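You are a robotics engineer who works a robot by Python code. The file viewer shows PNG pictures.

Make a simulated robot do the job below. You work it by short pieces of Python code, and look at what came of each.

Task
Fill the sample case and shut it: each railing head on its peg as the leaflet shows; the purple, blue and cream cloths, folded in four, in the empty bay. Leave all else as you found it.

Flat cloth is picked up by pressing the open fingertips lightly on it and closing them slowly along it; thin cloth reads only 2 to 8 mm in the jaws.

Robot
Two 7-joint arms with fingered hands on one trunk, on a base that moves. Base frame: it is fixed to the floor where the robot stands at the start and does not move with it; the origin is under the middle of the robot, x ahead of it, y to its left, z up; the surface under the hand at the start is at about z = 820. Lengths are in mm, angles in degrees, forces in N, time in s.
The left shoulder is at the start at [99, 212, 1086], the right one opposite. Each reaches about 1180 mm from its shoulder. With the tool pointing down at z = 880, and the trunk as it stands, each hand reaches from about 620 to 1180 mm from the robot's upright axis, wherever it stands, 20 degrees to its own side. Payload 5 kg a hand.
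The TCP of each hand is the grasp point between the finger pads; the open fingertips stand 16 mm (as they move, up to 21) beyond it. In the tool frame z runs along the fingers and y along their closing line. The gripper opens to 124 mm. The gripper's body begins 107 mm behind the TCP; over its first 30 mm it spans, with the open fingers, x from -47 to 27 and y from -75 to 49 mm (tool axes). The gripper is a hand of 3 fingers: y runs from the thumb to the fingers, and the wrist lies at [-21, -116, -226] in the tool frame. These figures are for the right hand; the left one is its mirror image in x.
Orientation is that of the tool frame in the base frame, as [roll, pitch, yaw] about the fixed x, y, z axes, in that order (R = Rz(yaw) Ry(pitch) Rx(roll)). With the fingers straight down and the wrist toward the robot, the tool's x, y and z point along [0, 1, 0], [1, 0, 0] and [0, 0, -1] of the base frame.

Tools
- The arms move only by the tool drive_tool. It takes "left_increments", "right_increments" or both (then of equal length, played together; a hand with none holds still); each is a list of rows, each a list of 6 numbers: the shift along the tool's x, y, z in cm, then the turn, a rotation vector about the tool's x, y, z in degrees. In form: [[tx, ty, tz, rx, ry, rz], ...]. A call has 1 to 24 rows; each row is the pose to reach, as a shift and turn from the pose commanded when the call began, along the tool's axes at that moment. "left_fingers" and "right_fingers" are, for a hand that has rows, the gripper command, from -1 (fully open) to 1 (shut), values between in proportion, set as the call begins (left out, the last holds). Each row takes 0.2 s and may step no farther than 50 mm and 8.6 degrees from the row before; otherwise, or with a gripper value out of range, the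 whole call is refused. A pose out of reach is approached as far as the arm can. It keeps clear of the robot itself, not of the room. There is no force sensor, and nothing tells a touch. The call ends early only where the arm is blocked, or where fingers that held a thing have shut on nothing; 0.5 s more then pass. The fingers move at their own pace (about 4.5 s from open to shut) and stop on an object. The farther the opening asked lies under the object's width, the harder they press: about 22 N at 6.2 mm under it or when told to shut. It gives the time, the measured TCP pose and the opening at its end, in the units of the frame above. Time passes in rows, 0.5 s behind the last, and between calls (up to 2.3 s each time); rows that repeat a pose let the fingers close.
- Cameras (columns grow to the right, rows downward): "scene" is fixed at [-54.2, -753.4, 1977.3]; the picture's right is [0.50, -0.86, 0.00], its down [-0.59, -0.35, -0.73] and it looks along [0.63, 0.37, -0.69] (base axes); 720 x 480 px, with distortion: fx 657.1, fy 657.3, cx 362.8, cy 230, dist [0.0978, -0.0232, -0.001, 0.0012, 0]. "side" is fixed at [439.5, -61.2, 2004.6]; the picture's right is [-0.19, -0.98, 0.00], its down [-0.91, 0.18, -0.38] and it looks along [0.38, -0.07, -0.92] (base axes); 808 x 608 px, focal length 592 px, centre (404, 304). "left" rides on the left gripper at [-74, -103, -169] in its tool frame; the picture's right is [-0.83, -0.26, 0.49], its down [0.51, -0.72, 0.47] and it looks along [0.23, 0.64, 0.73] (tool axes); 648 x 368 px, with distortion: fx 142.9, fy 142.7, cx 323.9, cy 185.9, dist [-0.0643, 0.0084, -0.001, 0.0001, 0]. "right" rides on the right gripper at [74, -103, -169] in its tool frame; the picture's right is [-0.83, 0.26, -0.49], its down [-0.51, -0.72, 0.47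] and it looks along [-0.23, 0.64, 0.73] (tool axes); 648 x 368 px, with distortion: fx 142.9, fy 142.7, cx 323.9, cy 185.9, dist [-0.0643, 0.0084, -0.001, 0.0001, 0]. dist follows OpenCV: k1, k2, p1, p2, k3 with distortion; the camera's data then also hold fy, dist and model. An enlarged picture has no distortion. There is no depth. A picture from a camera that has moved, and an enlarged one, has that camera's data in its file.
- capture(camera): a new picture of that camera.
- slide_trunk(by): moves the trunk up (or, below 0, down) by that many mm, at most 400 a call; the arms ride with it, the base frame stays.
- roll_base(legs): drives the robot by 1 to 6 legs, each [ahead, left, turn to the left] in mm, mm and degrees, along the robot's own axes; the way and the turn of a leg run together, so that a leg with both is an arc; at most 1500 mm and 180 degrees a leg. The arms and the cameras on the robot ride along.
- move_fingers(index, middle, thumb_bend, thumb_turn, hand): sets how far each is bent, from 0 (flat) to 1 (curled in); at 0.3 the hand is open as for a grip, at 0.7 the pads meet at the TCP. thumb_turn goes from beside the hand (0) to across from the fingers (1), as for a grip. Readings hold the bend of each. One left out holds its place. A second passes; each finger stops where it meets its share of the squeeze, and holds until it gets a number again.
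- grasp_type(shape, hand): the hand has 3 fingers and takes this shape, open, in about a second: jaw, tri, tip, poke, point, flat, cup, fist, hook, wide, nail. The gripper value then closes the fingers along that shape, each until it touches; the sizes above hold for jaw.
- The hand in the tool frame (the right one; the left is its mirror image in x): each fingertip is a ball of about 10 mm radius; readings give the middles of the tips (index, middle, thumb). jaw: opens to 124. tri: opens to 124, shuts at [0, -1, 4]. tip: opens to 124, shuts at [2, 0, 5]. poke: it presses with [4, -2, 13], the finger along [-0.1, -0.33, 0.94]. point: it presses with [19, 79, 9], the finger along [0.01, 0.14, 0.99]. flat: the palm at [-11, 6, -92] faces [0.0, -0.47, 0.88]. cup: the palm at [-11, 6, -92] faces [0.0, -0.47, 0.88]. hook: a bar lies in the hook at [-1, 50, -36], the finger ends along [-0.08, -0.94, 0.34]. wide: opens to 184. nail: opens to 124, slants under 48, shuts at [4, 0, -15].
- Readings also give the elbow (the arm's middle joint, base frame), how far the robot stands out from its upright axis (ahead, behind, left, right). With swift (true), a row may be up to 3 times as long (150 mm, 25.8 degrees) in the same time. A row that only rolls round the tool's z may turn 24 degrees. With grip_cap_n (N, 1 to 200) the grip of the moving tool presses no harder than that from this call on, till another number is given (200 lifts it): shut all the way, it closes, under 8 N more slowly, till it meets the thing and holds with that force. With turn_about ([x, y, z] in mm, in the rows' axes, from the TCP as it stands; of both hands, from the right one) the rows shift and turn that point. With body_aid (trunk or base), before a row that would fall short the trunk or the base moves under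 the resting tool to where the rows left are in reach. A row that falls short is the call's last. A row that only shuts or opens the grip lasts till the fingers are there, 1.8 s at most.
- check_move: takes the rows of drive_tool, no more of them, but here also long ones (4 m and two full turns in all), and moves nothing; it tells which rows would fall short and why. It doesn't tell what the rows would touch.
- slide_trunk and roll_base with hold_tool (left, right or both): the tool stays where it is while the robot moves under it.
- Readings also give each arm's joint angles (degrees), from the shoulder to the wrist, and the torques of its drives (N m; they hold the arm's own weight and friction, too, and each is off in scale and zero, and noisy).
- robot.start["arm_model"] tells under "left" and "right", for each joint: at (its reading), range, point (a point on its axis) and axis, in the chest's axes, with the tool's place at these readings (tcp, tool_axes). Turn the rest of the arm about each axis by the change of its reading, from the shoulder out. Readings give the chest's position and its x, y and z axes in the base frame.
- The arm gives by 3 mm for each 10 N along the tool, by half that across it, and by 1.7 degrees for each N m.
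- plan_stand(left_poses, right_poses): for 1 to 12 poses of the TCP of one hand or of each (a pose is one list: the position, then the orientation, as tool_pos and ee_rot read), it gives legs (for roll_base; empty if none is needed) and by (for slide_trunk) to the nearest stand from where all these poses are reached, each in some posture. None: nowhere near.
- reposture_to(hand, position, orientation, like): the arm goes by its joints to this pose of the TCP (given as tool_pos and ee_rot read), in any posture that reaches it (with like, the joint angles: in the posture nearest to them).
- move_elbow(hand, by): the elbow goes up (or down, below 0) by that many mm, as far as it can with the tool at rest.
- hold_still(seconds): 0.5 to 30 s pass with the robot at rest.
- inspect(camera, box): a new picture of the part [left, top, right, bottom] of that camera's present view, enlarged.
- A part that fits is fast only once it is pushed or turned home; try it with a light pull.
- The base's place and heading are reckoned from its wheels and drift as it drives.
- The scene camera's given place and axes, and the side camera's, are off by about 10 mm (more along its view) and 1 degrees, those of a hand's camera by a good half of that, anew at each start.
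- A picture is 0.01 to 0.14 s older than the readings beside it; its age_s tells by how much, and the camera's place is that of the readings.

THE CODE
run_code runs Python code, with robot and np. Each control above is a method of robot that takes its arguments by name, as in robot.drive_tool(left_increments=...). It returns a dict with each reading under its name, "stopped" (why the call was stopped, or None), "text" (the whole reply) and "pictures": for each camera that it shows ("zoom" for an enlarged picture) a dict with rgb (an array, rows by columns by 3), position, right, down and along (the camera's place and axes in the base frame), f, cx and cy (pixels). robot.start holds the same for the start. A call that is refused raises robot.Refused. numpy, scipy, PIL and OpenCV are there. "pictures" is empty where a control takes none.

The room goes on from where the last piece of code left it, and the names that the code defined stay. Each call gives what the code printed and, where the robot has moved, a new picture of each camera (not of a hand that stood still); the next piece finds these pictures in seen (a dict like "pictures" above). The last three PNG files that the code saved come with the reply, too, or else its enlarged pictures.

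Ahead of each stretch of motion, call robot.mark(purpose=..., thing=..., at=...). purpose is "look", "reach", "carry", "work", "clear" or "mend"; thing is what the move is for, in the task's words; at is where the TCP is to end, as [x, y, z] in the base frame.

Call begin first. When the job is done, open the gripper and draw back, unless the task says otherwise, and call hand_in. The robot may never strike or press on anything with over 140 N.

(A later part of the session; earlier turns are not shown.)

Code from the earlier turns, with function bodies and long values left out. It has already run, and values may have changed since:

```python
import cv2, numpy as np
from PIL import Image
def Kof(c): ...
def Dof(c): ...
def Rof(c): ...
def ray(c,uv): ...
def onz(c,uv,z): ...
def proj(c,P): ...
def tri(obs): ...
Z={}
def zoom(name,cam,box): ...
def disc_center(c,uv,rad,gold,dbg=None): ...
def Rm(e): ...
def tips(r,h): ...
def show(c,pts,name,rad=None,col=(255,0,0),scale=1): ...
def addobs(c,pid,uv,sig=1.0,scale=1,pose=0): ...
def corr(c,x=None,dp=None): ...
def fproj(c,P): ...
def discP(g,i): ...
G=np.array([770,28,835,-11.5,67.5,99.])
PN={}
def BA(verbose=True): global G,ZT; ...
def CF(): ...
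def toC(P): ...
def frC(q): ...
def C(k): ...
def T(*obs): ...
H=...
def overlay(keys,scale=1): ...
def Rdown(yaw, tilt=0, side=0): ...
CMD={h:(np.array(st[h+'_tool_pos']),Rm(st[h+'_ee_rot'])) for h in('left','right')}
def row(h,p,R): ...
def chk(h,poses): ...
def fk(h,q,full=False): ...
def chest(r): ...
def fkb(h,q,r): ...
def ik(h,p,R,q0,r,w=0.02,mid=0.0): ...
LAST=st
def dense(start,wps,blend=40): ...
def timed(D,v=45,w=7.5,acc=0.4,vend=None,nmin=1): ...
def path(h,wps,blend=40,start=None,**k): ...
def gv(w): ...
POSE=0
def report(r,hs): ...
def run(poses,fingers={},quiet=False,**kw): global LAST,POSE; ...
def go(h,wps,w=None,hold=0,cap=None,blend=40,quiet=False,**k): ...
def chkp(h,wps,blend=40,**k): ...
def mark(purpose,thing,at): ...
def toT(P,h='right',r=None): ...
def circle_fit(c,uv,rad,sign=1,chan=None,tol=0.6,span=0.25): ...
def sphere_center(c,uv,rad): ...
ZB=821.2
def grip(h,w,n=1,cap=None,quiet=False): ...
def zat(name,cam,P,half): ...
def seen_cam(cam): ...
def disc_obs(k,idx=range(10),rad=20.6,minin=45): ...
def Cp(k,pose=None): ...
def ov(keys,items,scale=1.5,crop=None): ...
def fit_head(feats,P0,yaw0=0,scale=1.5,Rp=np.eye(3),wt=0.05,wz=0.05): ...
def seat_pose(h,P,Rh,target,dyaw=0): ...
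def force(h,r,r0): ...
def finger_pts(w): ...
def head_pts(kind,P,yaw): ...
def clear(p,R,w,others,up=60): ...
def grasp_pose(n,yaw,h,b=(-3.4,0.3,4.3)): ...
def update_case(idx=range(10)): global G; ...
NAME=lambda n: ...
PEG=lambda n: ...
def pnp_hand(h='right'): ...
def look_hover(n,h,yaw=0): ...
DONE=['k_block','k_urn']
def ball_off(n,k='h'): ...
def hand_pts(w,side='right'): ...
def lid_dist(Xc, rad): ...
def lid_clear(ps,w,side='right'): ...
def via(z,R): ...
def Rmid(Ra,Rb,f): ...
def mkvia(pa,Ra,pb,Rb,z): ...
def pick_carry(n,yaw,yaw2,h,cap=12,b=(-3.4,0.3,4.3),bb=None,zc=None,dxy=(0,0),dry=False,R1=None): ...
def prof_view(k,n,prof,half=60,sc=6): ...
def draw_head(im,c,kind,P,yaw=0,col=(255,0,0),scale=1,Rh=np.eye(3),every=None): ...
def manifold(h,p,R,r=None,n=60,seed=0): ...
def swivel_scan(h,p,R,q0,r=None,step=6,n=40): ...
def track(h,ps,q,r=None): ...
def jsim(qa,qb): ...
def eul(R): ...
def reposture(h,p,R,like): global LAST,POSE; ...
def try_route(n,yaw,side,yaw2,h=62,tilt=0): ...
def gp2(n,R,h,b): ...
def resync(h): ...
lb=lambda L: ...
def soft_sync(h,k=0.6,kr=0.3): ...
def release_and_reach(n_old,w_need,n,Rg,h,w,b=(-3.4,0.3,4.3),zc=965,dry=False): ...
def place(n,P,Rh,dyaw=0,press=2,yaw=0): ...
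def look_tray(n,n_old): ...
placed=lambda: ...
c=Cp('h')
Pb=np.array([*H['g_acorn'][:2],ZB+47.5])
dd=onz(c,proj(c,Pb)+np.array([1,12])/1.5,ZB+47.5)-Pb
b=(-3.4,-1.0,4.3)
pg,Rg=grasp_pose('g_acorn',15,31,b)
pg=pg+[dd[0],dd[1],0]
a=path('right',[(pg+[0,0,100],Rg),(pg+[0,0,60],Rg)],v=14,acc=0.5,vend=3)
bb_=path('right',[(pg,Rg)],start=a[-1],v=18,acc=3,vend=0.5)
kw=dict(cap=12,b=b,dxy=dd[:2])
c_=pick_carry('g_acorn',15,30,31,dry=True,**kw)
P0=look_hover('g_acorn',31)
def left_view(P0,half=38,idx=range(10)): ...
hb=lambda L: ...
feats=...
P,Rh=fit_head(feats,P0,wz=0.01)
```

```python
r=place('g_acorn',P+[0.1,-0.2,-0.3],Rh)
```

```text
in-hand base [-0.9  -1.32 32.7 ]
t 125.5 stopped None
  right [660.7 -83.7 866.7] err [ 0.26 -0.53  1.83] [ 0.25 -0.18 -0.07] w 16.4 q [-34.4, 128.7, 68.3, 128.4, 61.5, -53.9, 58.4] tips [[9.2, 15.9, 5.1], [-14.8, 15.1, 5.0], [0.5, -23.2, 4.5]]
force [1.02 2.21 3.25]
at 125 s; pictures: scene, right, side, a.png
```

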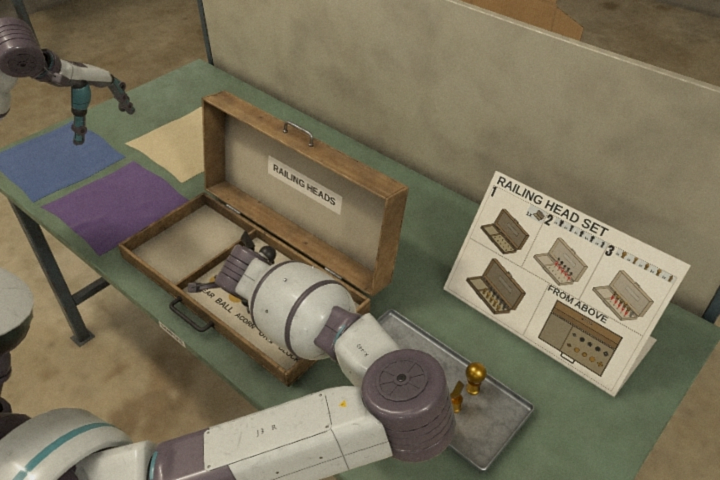

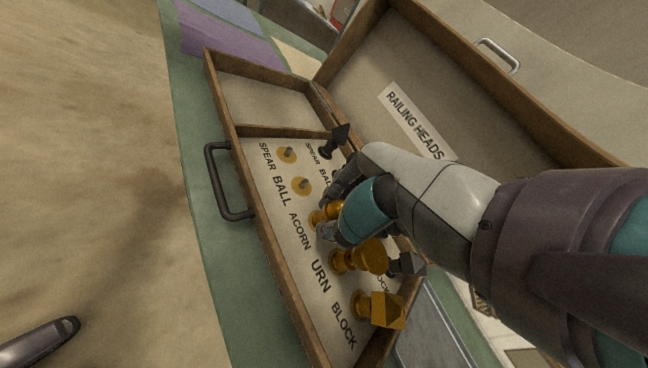

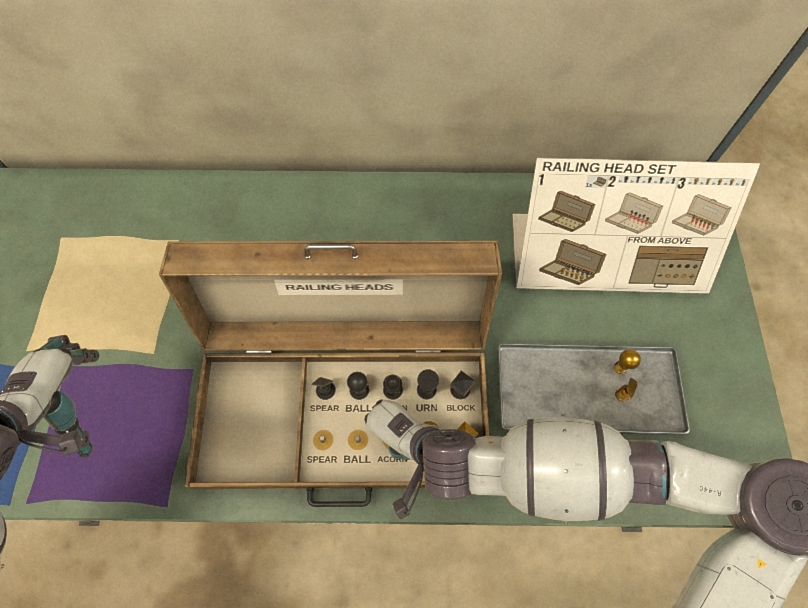

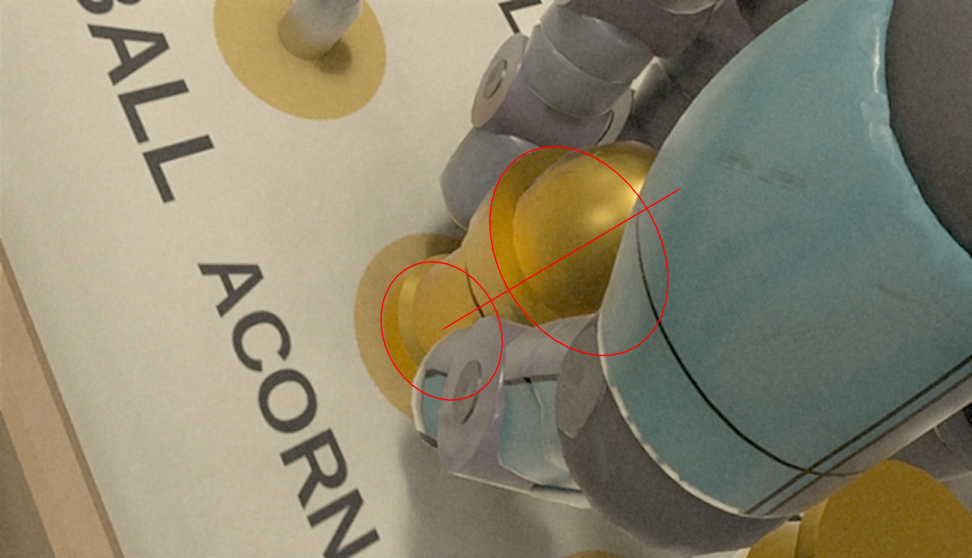

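```python
DONE.append('g_acorn');OFFT=np.array([0.6,1.6,0.5])
p0,R0=CMD['right'];mark('clear',NAME('g_acorn'),p0+[0,0,95])
grip('right',53,quiet=True)
Rg=Rdown(35);pg=gp2('g_ball',Rg,56,(-3.4,0,4.3));zc=962
wp=[(np.array([p0[0],p0[1],zc]),R0,22)]+mkvia(p0,R0,pg,Rg,zc)+[(np.array([pg[0],pg[1],zc]),Rg,25),(pg+[0,0,48],Rg)]
lc=lid_clear(path('right',wp),53);print(lc);assert lc>18
mark('reach',NAME('g_ball'),pg)
r=go('right',wp);soft_sync('right')
look_tray('g_ball','g_acorn');dxy=ball_off('g_ball')
```

```text
65.3
t 130.7 stopped None
  right [ 713.1 -574.3  928.4] err [ 0.12  0.   -0.6 ] [ 0.06 -0.08 -0.1 ] w 52.5 q [-23.3, 97.5, 64.4, 90.9, 112.1, -61.8, -31.2] tips [[7.7, 35.6, 4.5], [-14.9, 35.1, 4.9], [-0.3, -38.4, 4.1]]
case [0, 1, 2, 3, 4, 5, 6, 7, 8, 9] moved [-0.08  0.04  0.06] rms 0.16
ball off [-1.17  1.21  0.  ] 60
at 131 s; pictures: scene, right, side, a.png, b.png
```

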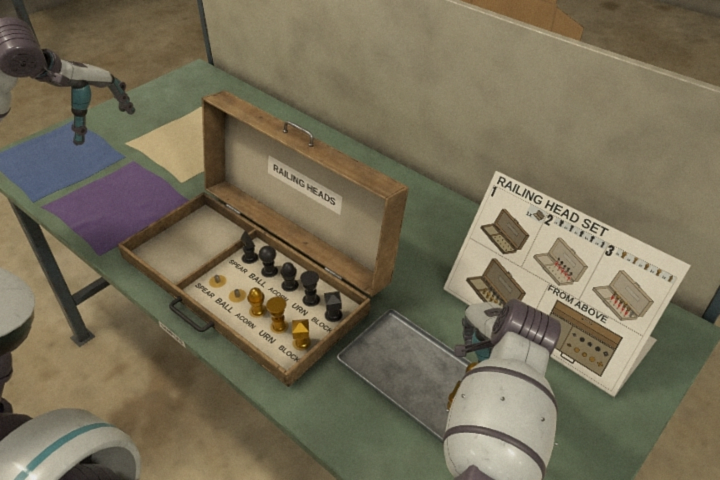

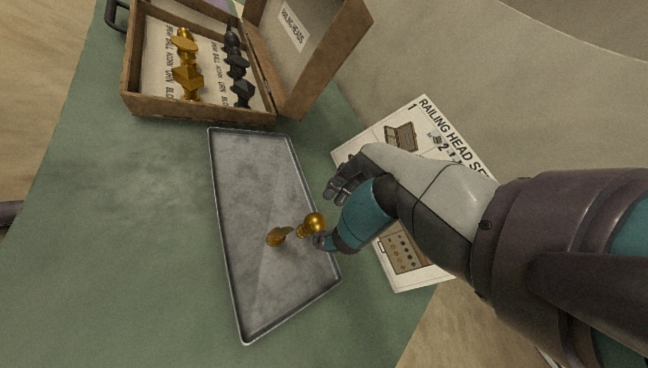

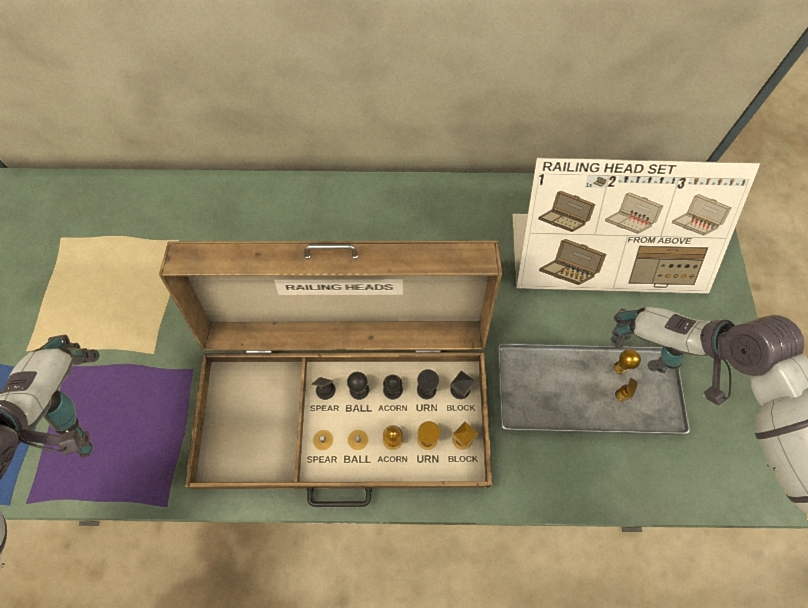

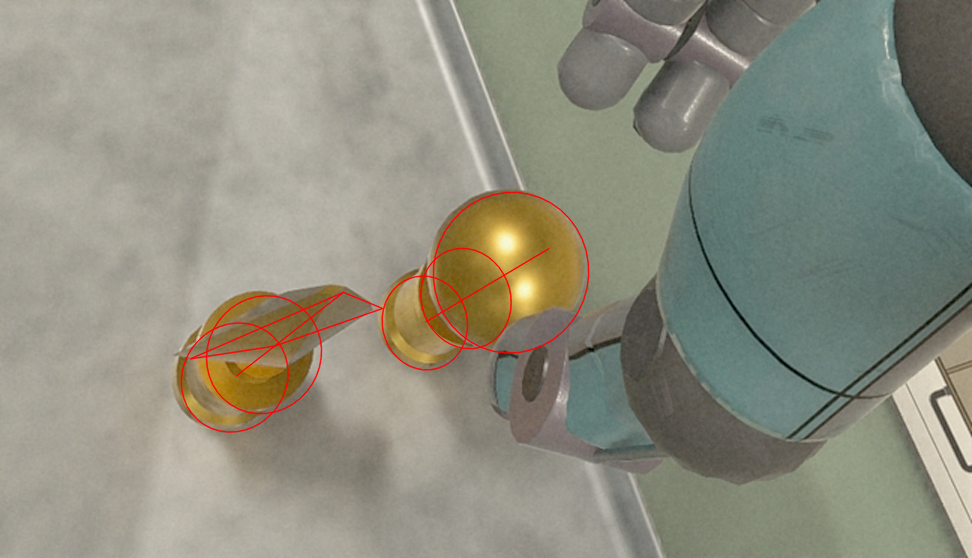

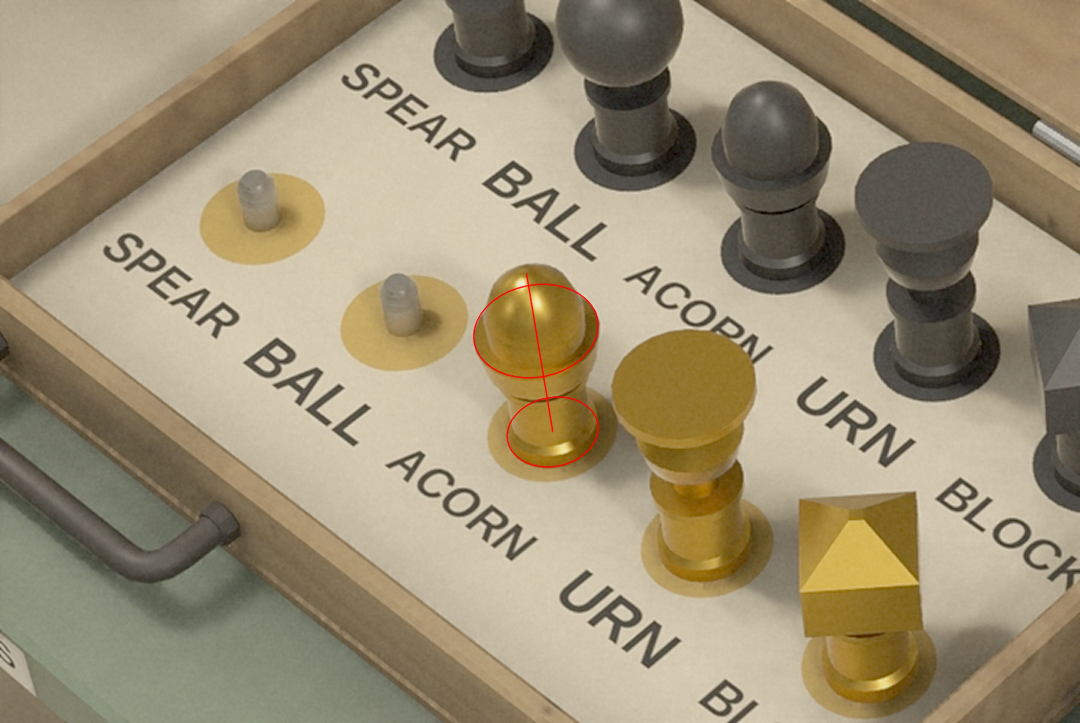

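```python
OFFP=np.array([-2.6,3.0,-0.2]);kw=dict(cap=13,b=(-3.4,0,4.3),dxy=dxy)
c_=pick_carry('g_ball',35,42,55,dry=True,**kw);assert 'every row' in c_['text']
r=pick_carry('g_ball',35,42,55,**kw);soft_sync('right')
P0=look_hover('g_ball',55);left_view(P0);ov(['s','h','l'],[('ball',P0,0)])
```

```text
lid 72.8 19
21 rows: every row is in reach
lid 72.8 19
t 134.3 stopped None
  right [ 712.  -573.2  879.4] err [ 0.2  -0.11 -0.6 ] [ 0.06 -0.08 -0.2 ] w 29.6 q [-25.6, 96.9, 61.5, 92.0, 112.2, -56.7, -32.7] tips [[9.1, 22.3, 5.1], [-15.1, 23.7, 4.1], [-0.6, -26.3, 2.6]]
t 138.5 stopped None
  right [670.6 -15.3 920.7] err [-0.57  0.38  1.11] [ 0.14 -0.01 -0.  ] w 28.9 q [-24.5, 138.0, 64.4, 121.6, 80.1, -44.7, 44.2] tips [[9.1, 22.3, 5.1], [-15.1, 23.7, 4.1], [1.2, -26.1, 4.1]]
case [0, 1, 2, 3, 4, 5] moved [ 0.1  -0.04 -0.08] rms 0.05
pnp [2, 3, 5, 6, 7, 8] [-2.53  2.74 -0.53 -0.    0.06  0.13] rms 0.17
{1: array([1.71, 0.21]), 6: array([1.61, 0.47]), 7: array([2.06, 0.11])}
at 139 s; pictures: scene, right, side, a.png, b.png, c.png
```

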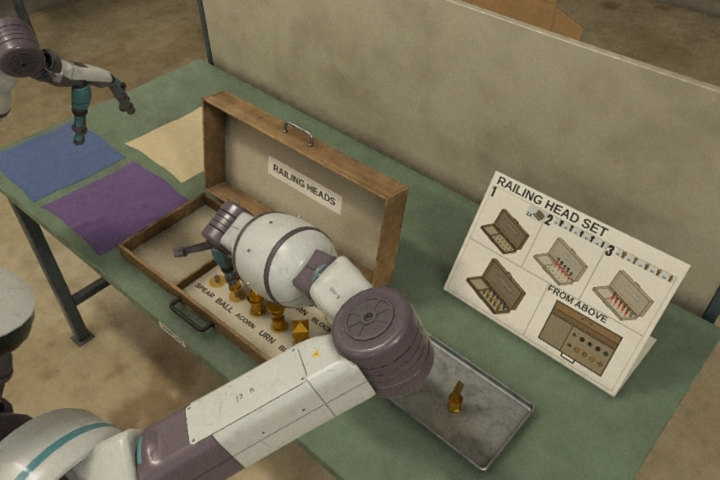

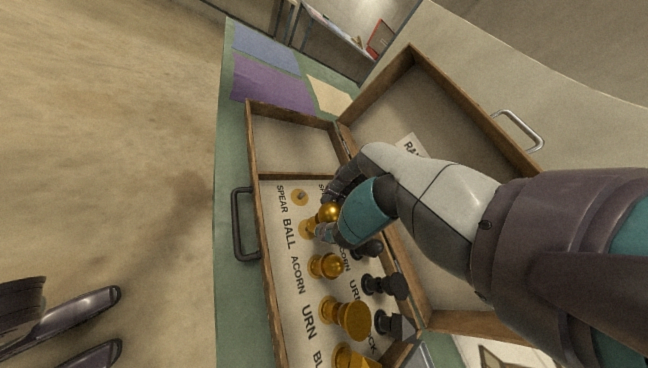

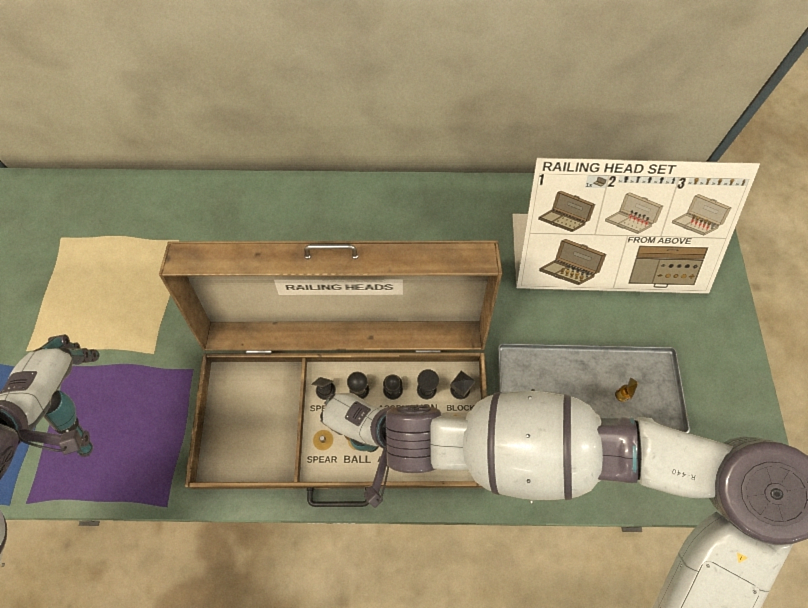

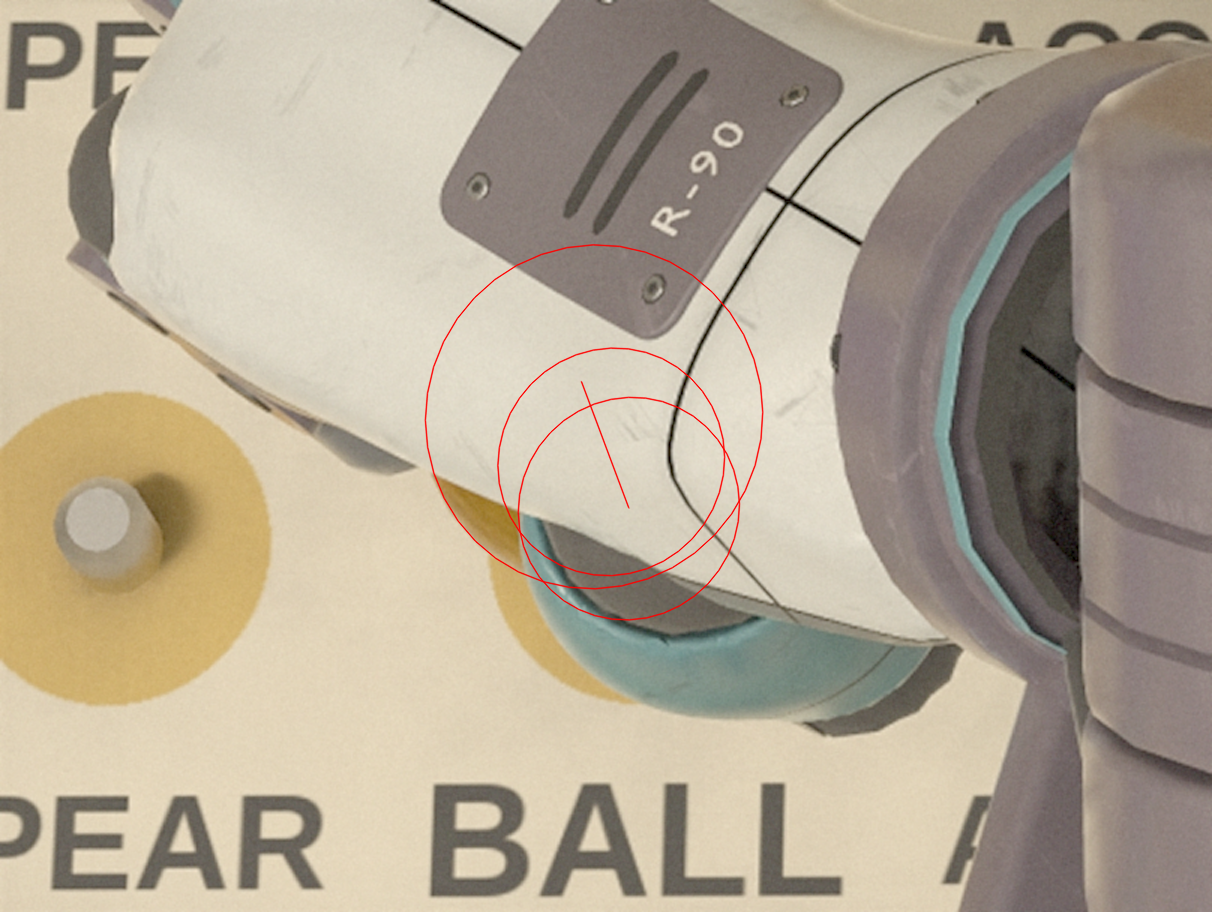

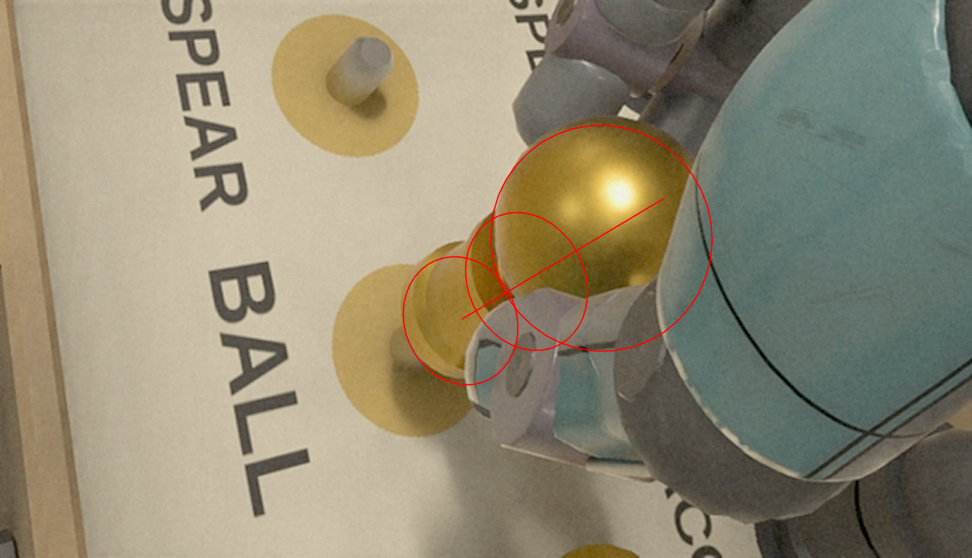

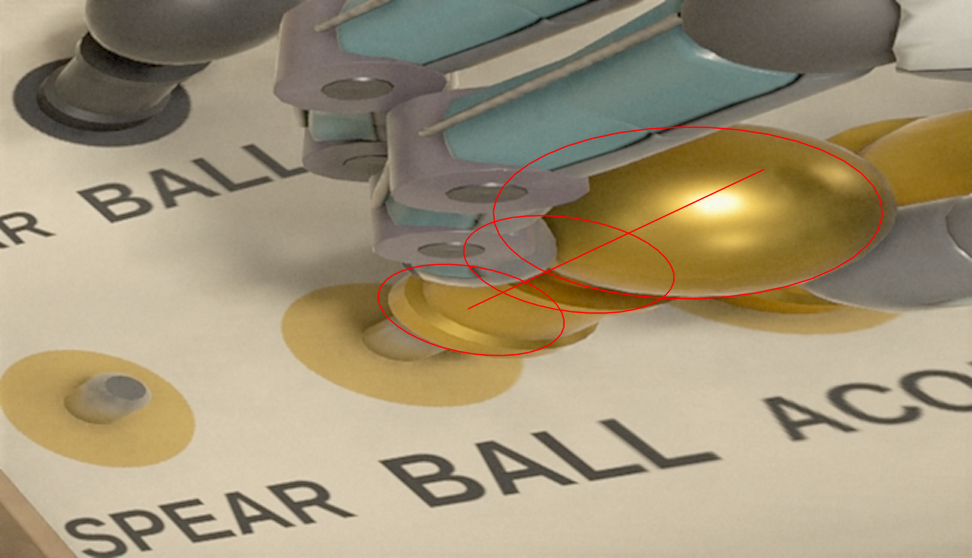

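```python
feats=[('s','sph',(57.6,20.3),[(433,477),(465,530),(495,560)]),
('h','sph',(57.6,20.3),[(494,220),(508,172),(550,130),(610,115),(660,128),(500,270)]),('h','ring',(0,14),[(402,308),(412,272),(412,348),(438,373),(462,379)]),
('l','sph',(57.6,20.3),[(895,205),(872,162),(810,133),(730,124),(860,251),(790,286),(700,297),(610,285)]),('l','ring',(0,14),[(383,300),(400,325),(450,349),(510,356)])]
P,Rh=fit_head(feats,P0,wz=0.01)
assert np.abs((P-P0)[:2]).max()<4
r=place('g_ball',P,Rh)
```

```text
base [670.01 -13.57 862.74] rel [-1.09  1.32  2.64] tilt [0.79 0.96] yaw 1.9 rms 0.34 sd [ 0.16  0.16  0.16  0.2   0.21 28.14]
in-hand base [-2.15  0.66 57.43]
t 140.0 stopped None
  right [671.1 -16.1 891.6] err [ 0.15 -0.12  1.96] [-0.01  0.01 -0.1 ] w 28.9 q [-26.2, 138.7, 62.6, 122.3, 74.3, -43.9, 47.6] tips [[9.1, 22.3, 5.1], [-15.1, 23.7, 4.1], [1.2, -26.1, 4.1]]
force [-0.67 -0.41  3.59]
at 140 s; pictures: scene, right, side, a.png
```

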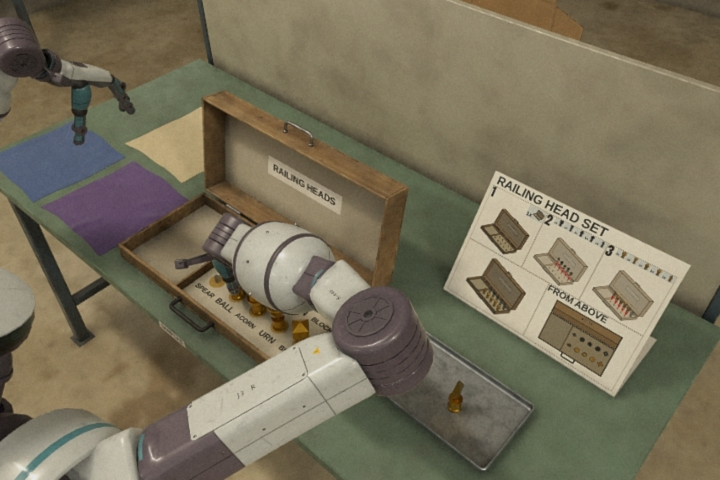

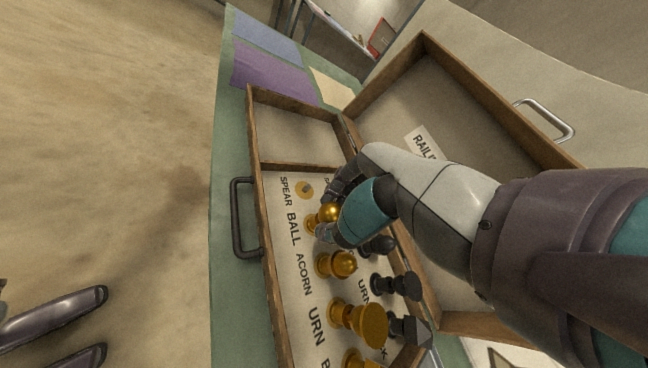

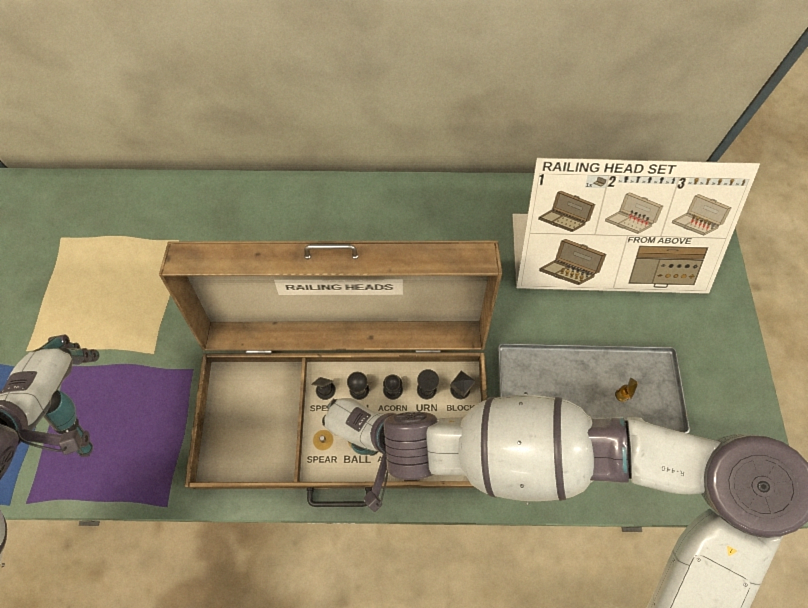

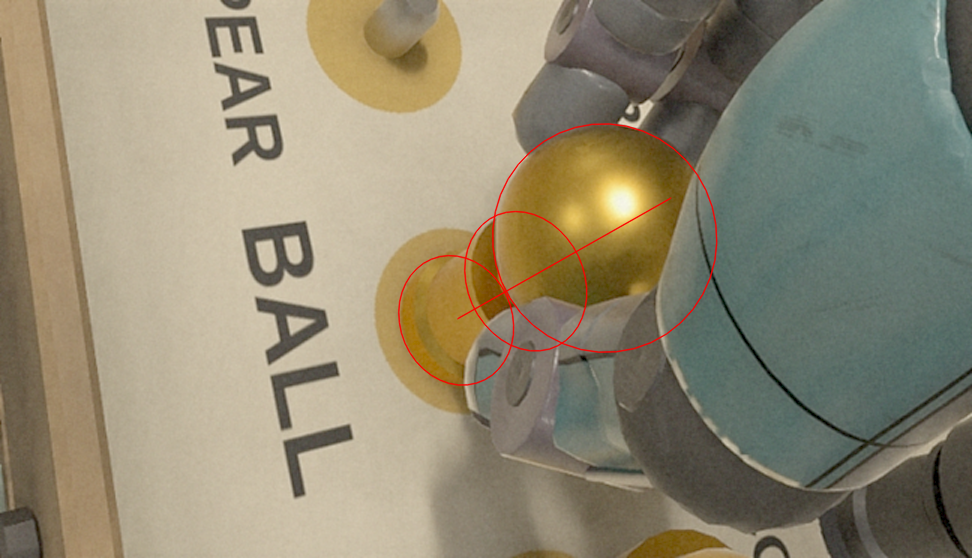

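```python
DONE.append('g_ball');OFFT=np.array([0.5,2.0,0.3])
def route_spear(yaw,side,yaw2,h=56,tilt=0):
    p0,R0=CMD['right'];Rg=Rdown(yaw,tilt,side);pg=gp2('g_spear',Rg,h,[-2,0,4.3])
    R1=Rdown(yaw2,tilt,side);ph=discP(G,5)+[0,0,26+h]-R1@[-2,0,4.3]-OFFP;zc=1005
    wp=[(np.array([p0[0],p0[1],965]),R0,22),(np.array([pg[0],pg[1],965]),Rg,25),(pg,Rg,0),(np.array([pg[0],pg[1],zc]),Rg,40),(np.array([ph[0],ph[1],zc]),R1,25),(ph,R1),(ph-[0,0,28],R1)]
    print(yaw,side,yaw2,end=' ');chkp('right',wp)
    print('   clear',clear(ph-[0,0,26]+OFFP,R1,24,placed()),'q tray',ik('right',pg,Rg,np.array([-28,110,60,75,135,-85,-75.]),LAST)[0].round())
for a in [(78,14,-7),(78,18,-7),(78,22,-7),(78,26,-7)]: route_spear(*a)
```

```text
78 14 -7 36 rows: every row is in reach
   clear (31.4, 'g_ball') q tray [-30. 108.  59.  75. 138. -89. -76.]
78 18 -7 36 rows: every row is in reach
   clear (31.6, 'g_ball') q tray [-31. 110.  59.  72. 140. -92. -75.]
78 22 -7 36 rows: every row is in reach
   clear (31.4, 'g_ball') q tray [-33. 112.  58.  69. 142. -95. -74.]
78 26 -7 36 rows: every row is in reach
   clear (30.9, 'g_ball') q tray [-34. 114.  58.  65. 144. -98. -73.]
at 140 s; pictures: scene, side
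```

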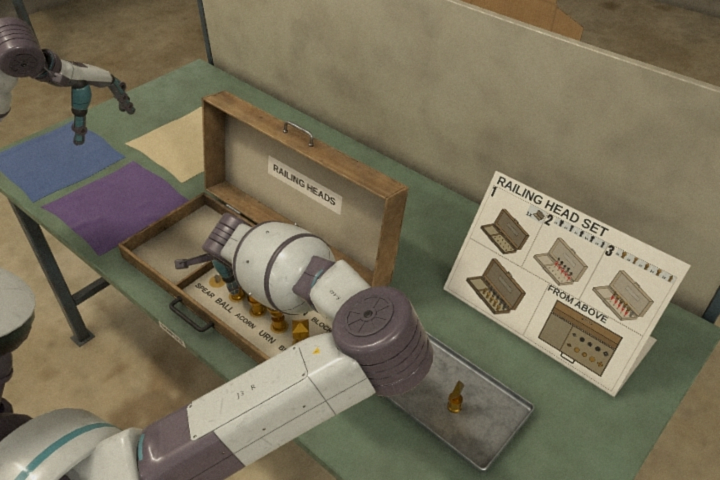

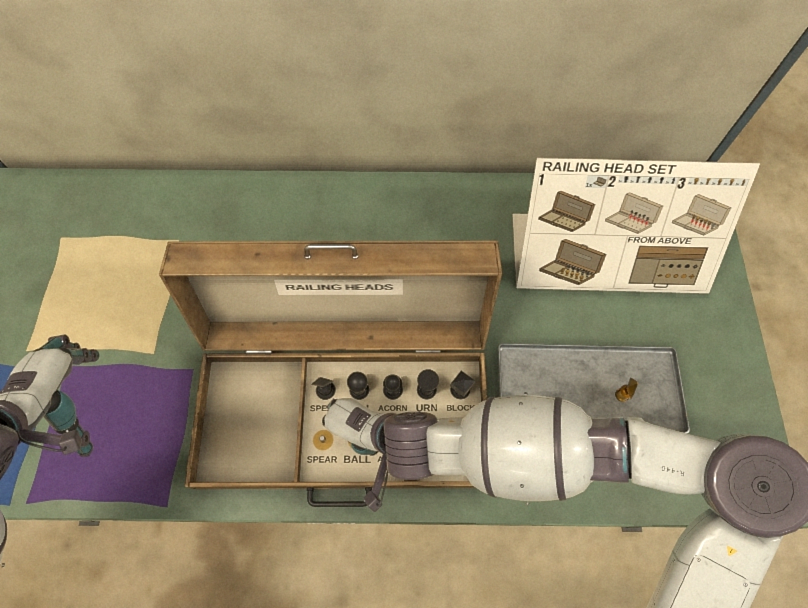

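```python
p0,R0=CMD['right'];mark('clear',NAME('g_ball'),p0+[0,0,70])
grip('right',47,quiet=True)
Rg=Rdown(77,0,18);pg=gp2('g_spear',Rg,57.5,[-2,0,4.3]);zc=965
wp=[(np.array([p0[0],p0[1],zc]),R0,22),(np.array([pg[0],pg[1],zc]),Rg,20),(pg+[0,0,52],Rg)]
ps=path('right',wp);print(lid_clear(ps,47),[round(q[0][2]) for q in ps])
mark('reach',NAME('g_spear'),pg)
k=next(i for i,q in enumerate(ps) if q[0][2]>945)+1
# the fingers narrow only once they are above the ball
r=run({'right':path('right',[(np.array([p0[0],p0[1],935]),R0)])},quiet=True)
r=go('right',wp,w=24);soft_sync('right')
look_tray('g_spear','g_ball');zat('s','side',[*H['g_spear'][:2],900],36);show(C('s'),tips(LAST,'right')+OFFT,'c.png',10,scale=1.5)
```

```text
93.7 [904, 934, 965, 965, 965, 965, 965, 965, 965, 965, 965, 965, 965, 965, 965, 948, 935]
t 147.0 stopped None
  right [ 659.3 -562.7  934.3] err [ 0.1  -0.87 -0.81] [0.12 0.08 0.17] w 22.8 q [-32.5, 109.2, 67.6, 71.1, 137.4, -96.9, -69.6] tips [[9.2, 21.9, 4.8], [-14.1, 20.4, 4.4], [-0.2, -22.8, 4.0]]
case [0, 1, 2, 3, 4, 5, 6, 7, 8, 9] moved [-0.09  0.04  0.07] rms 0.14
at 147 s; pictures: scene, right, side, a.png, b.png, c.png
```

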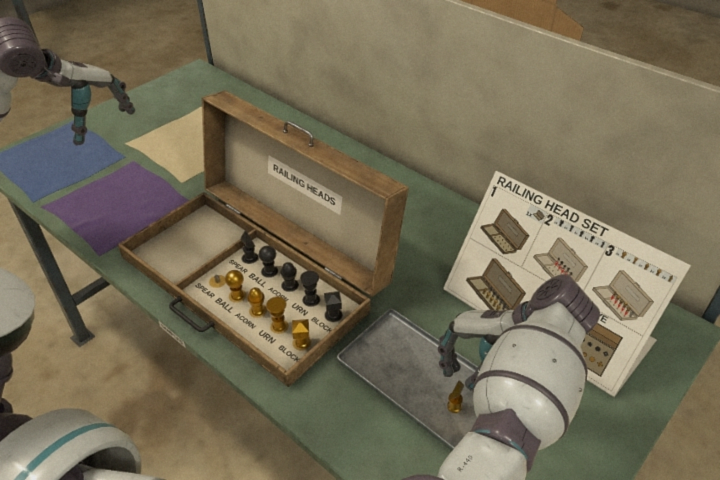

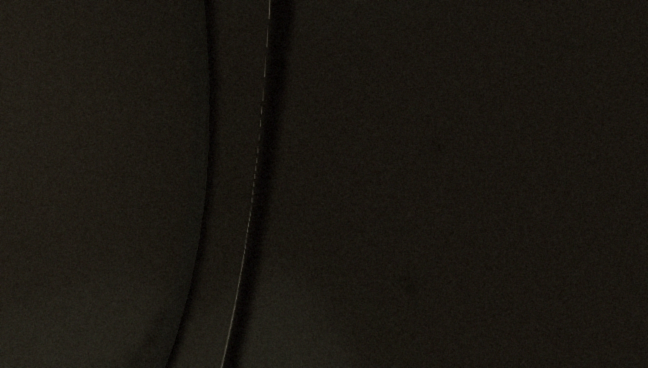

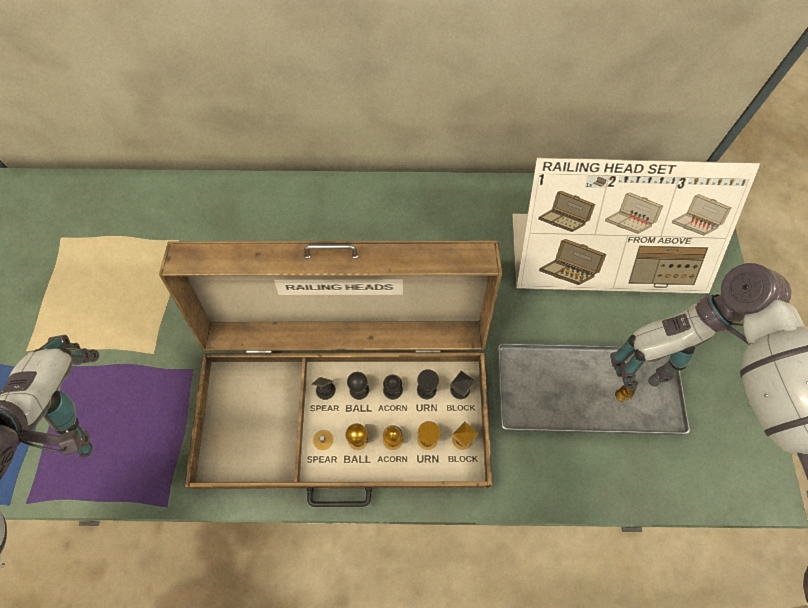

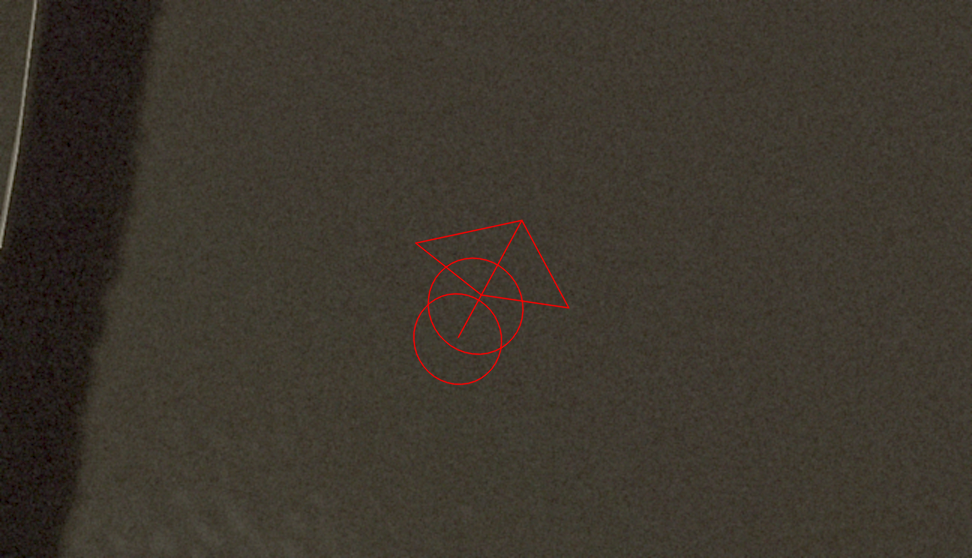

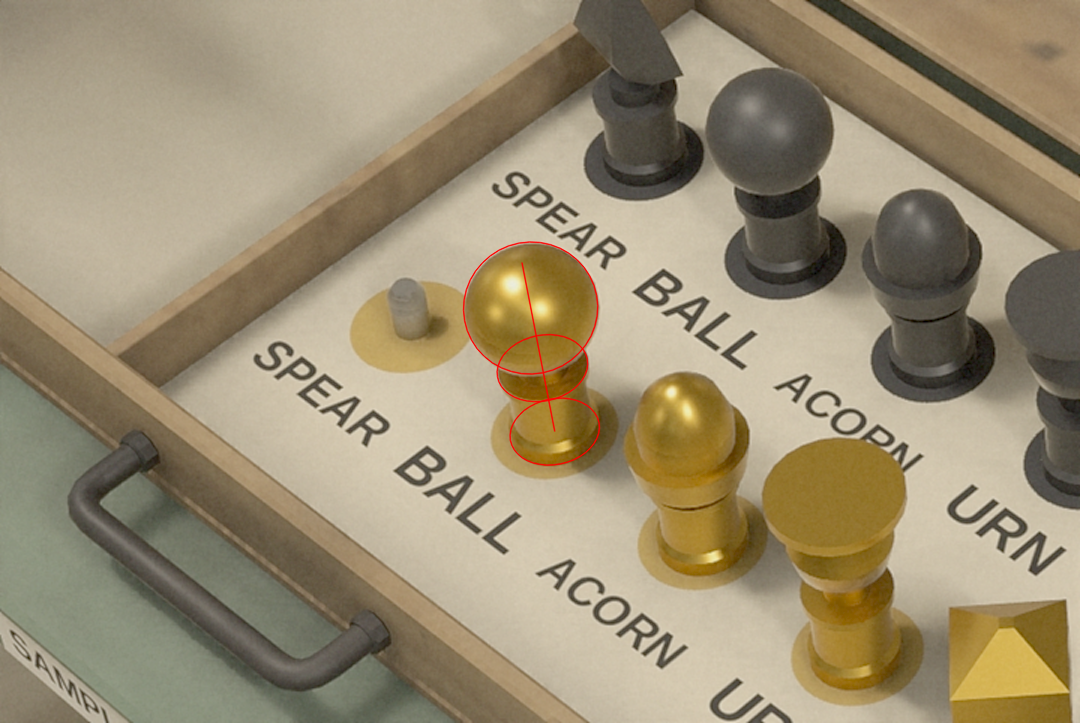

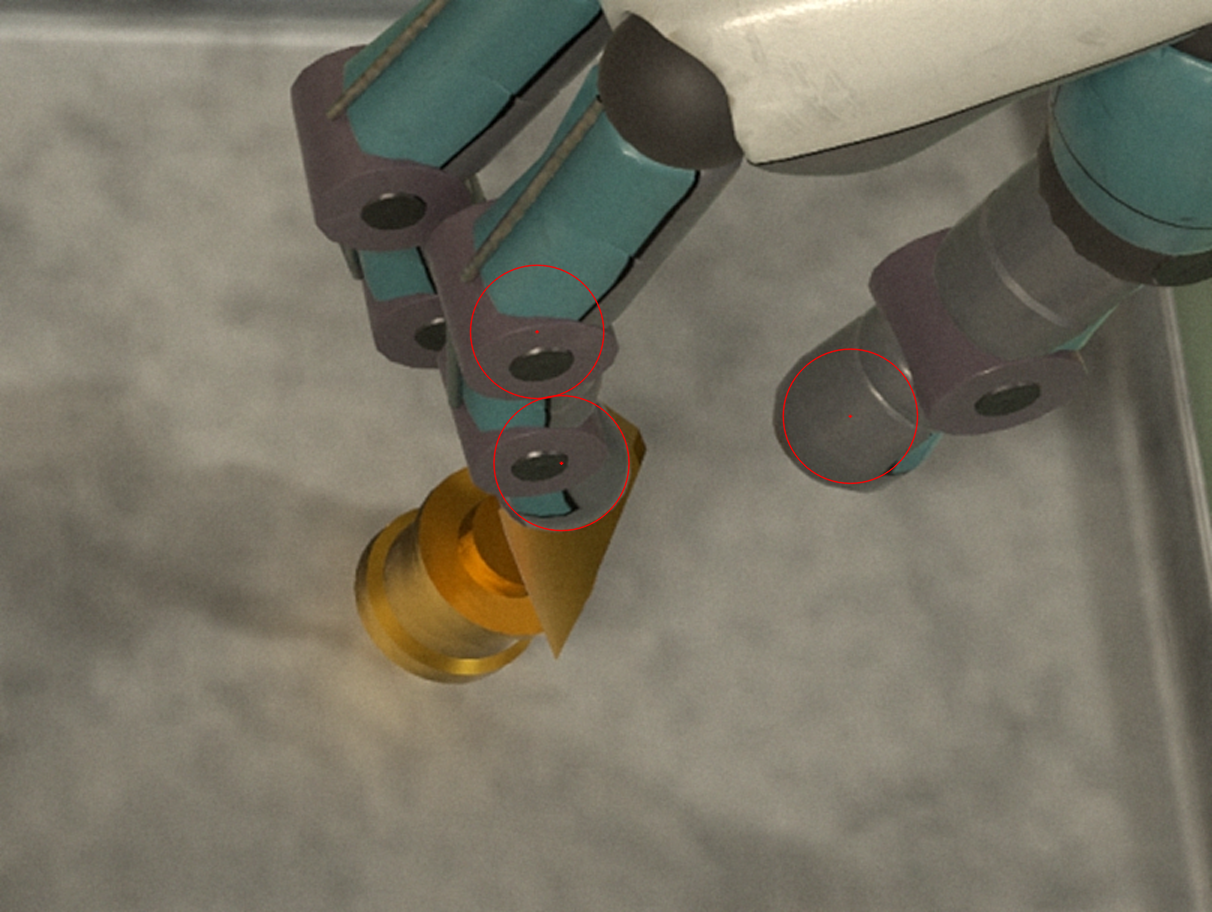

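```python
r=go('right',[(pg,Rg)],v=18)
r=run({'right':[CMD['right']]*5},{'right':gv(0)},grip_cap_n=11)
pg,Rg=CMD['right'];bt=Rg.T@(np.array([*H['g_spear'][:2],ZB])-pg-OFFT)+[1.5,0,-0.5];print(bt)
R1=Rdown(G[3]+3.5,0,18);OFFP=np.array([-2.9,4.0,-0.6]);ph=discP(G,5)+[0,0,26]-R1@bt-OFFP;zc=1005
wp=[(np.array([pg[0],pg[1],zc]),Rg,45),(np.array([ph[0],ph[1],zc]),R1,25),(ph,R1)]
ps=path('right',wp);print(lid_clear(ps,10));c=chkp('right',wp+[(ph-[0,0,29],R1)])
assert 'every row' in c['text'] and LAST['right_grip_width']>3
mark('carry',NAME('g_spear'),ph-[0,0,26])
r=go('right',wp);soft_sync('right',0.8)
P0=look_hover('g_spear',57,G[3]);left_view(P0);ov(['s','h','l'],[('spear',P0,G[3])])
```

```text
t 148.2 stopped None
  right [ 660.1 -561.5  882.9] err [ 0.9   0.33 -0.21] [0.04 0.19 0.2 ] w 22.8 q [-37.2, 108.9, 67.8, 71.7, 137.0, -93.2, -72.2] tips [[9.2, 21.9, 4.8], [-14.1, 20.4, 4.4], [-0.2, -22.8, 4.0]]
t 150.4 stopped None
  right [ 660.2 -561.5  883.9] err [1.   0.33 0.79] [0.02 0.1  0.1 ] w 4.7 q [-37.1, 108.9, 67.8, 71.7, 137.0, -93.2, -72.2] tips [[9.0, 14.2, 4.8], [-16.1, 11.1, 4.5], [0.0, -13.9, 4.1]]
[-18.27   0.    58.49]
87.9
21 rows: every row is in reach
t 155.0 stopped None
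  right [687.1  47.4 921.7] err [ 0.37 -0.06 -0.26] [-0.19  0.12  0.26] w 4.3 q [-29.9, 146.2, 70.4, 123.6, 61.5, -65.2, 112.8] tips [[8.8, 12.6, 5.7], [-15.7, 11.5, 5.2], [-1.4, -14.0, 3.4]]
case [1, 2, 3, 4] moved [ 0.12 -0.06 -0.07] rms 0.03
pnp [5] [-3.35  4.42 -0.82  0.02  0.03  0.  ] rms 0.02
{0: array([1.67, 0.47]), 5: array([1.51, 0.69])}
at 155 s; pictures: scene, right, side, a.png, b.png, c.png
```

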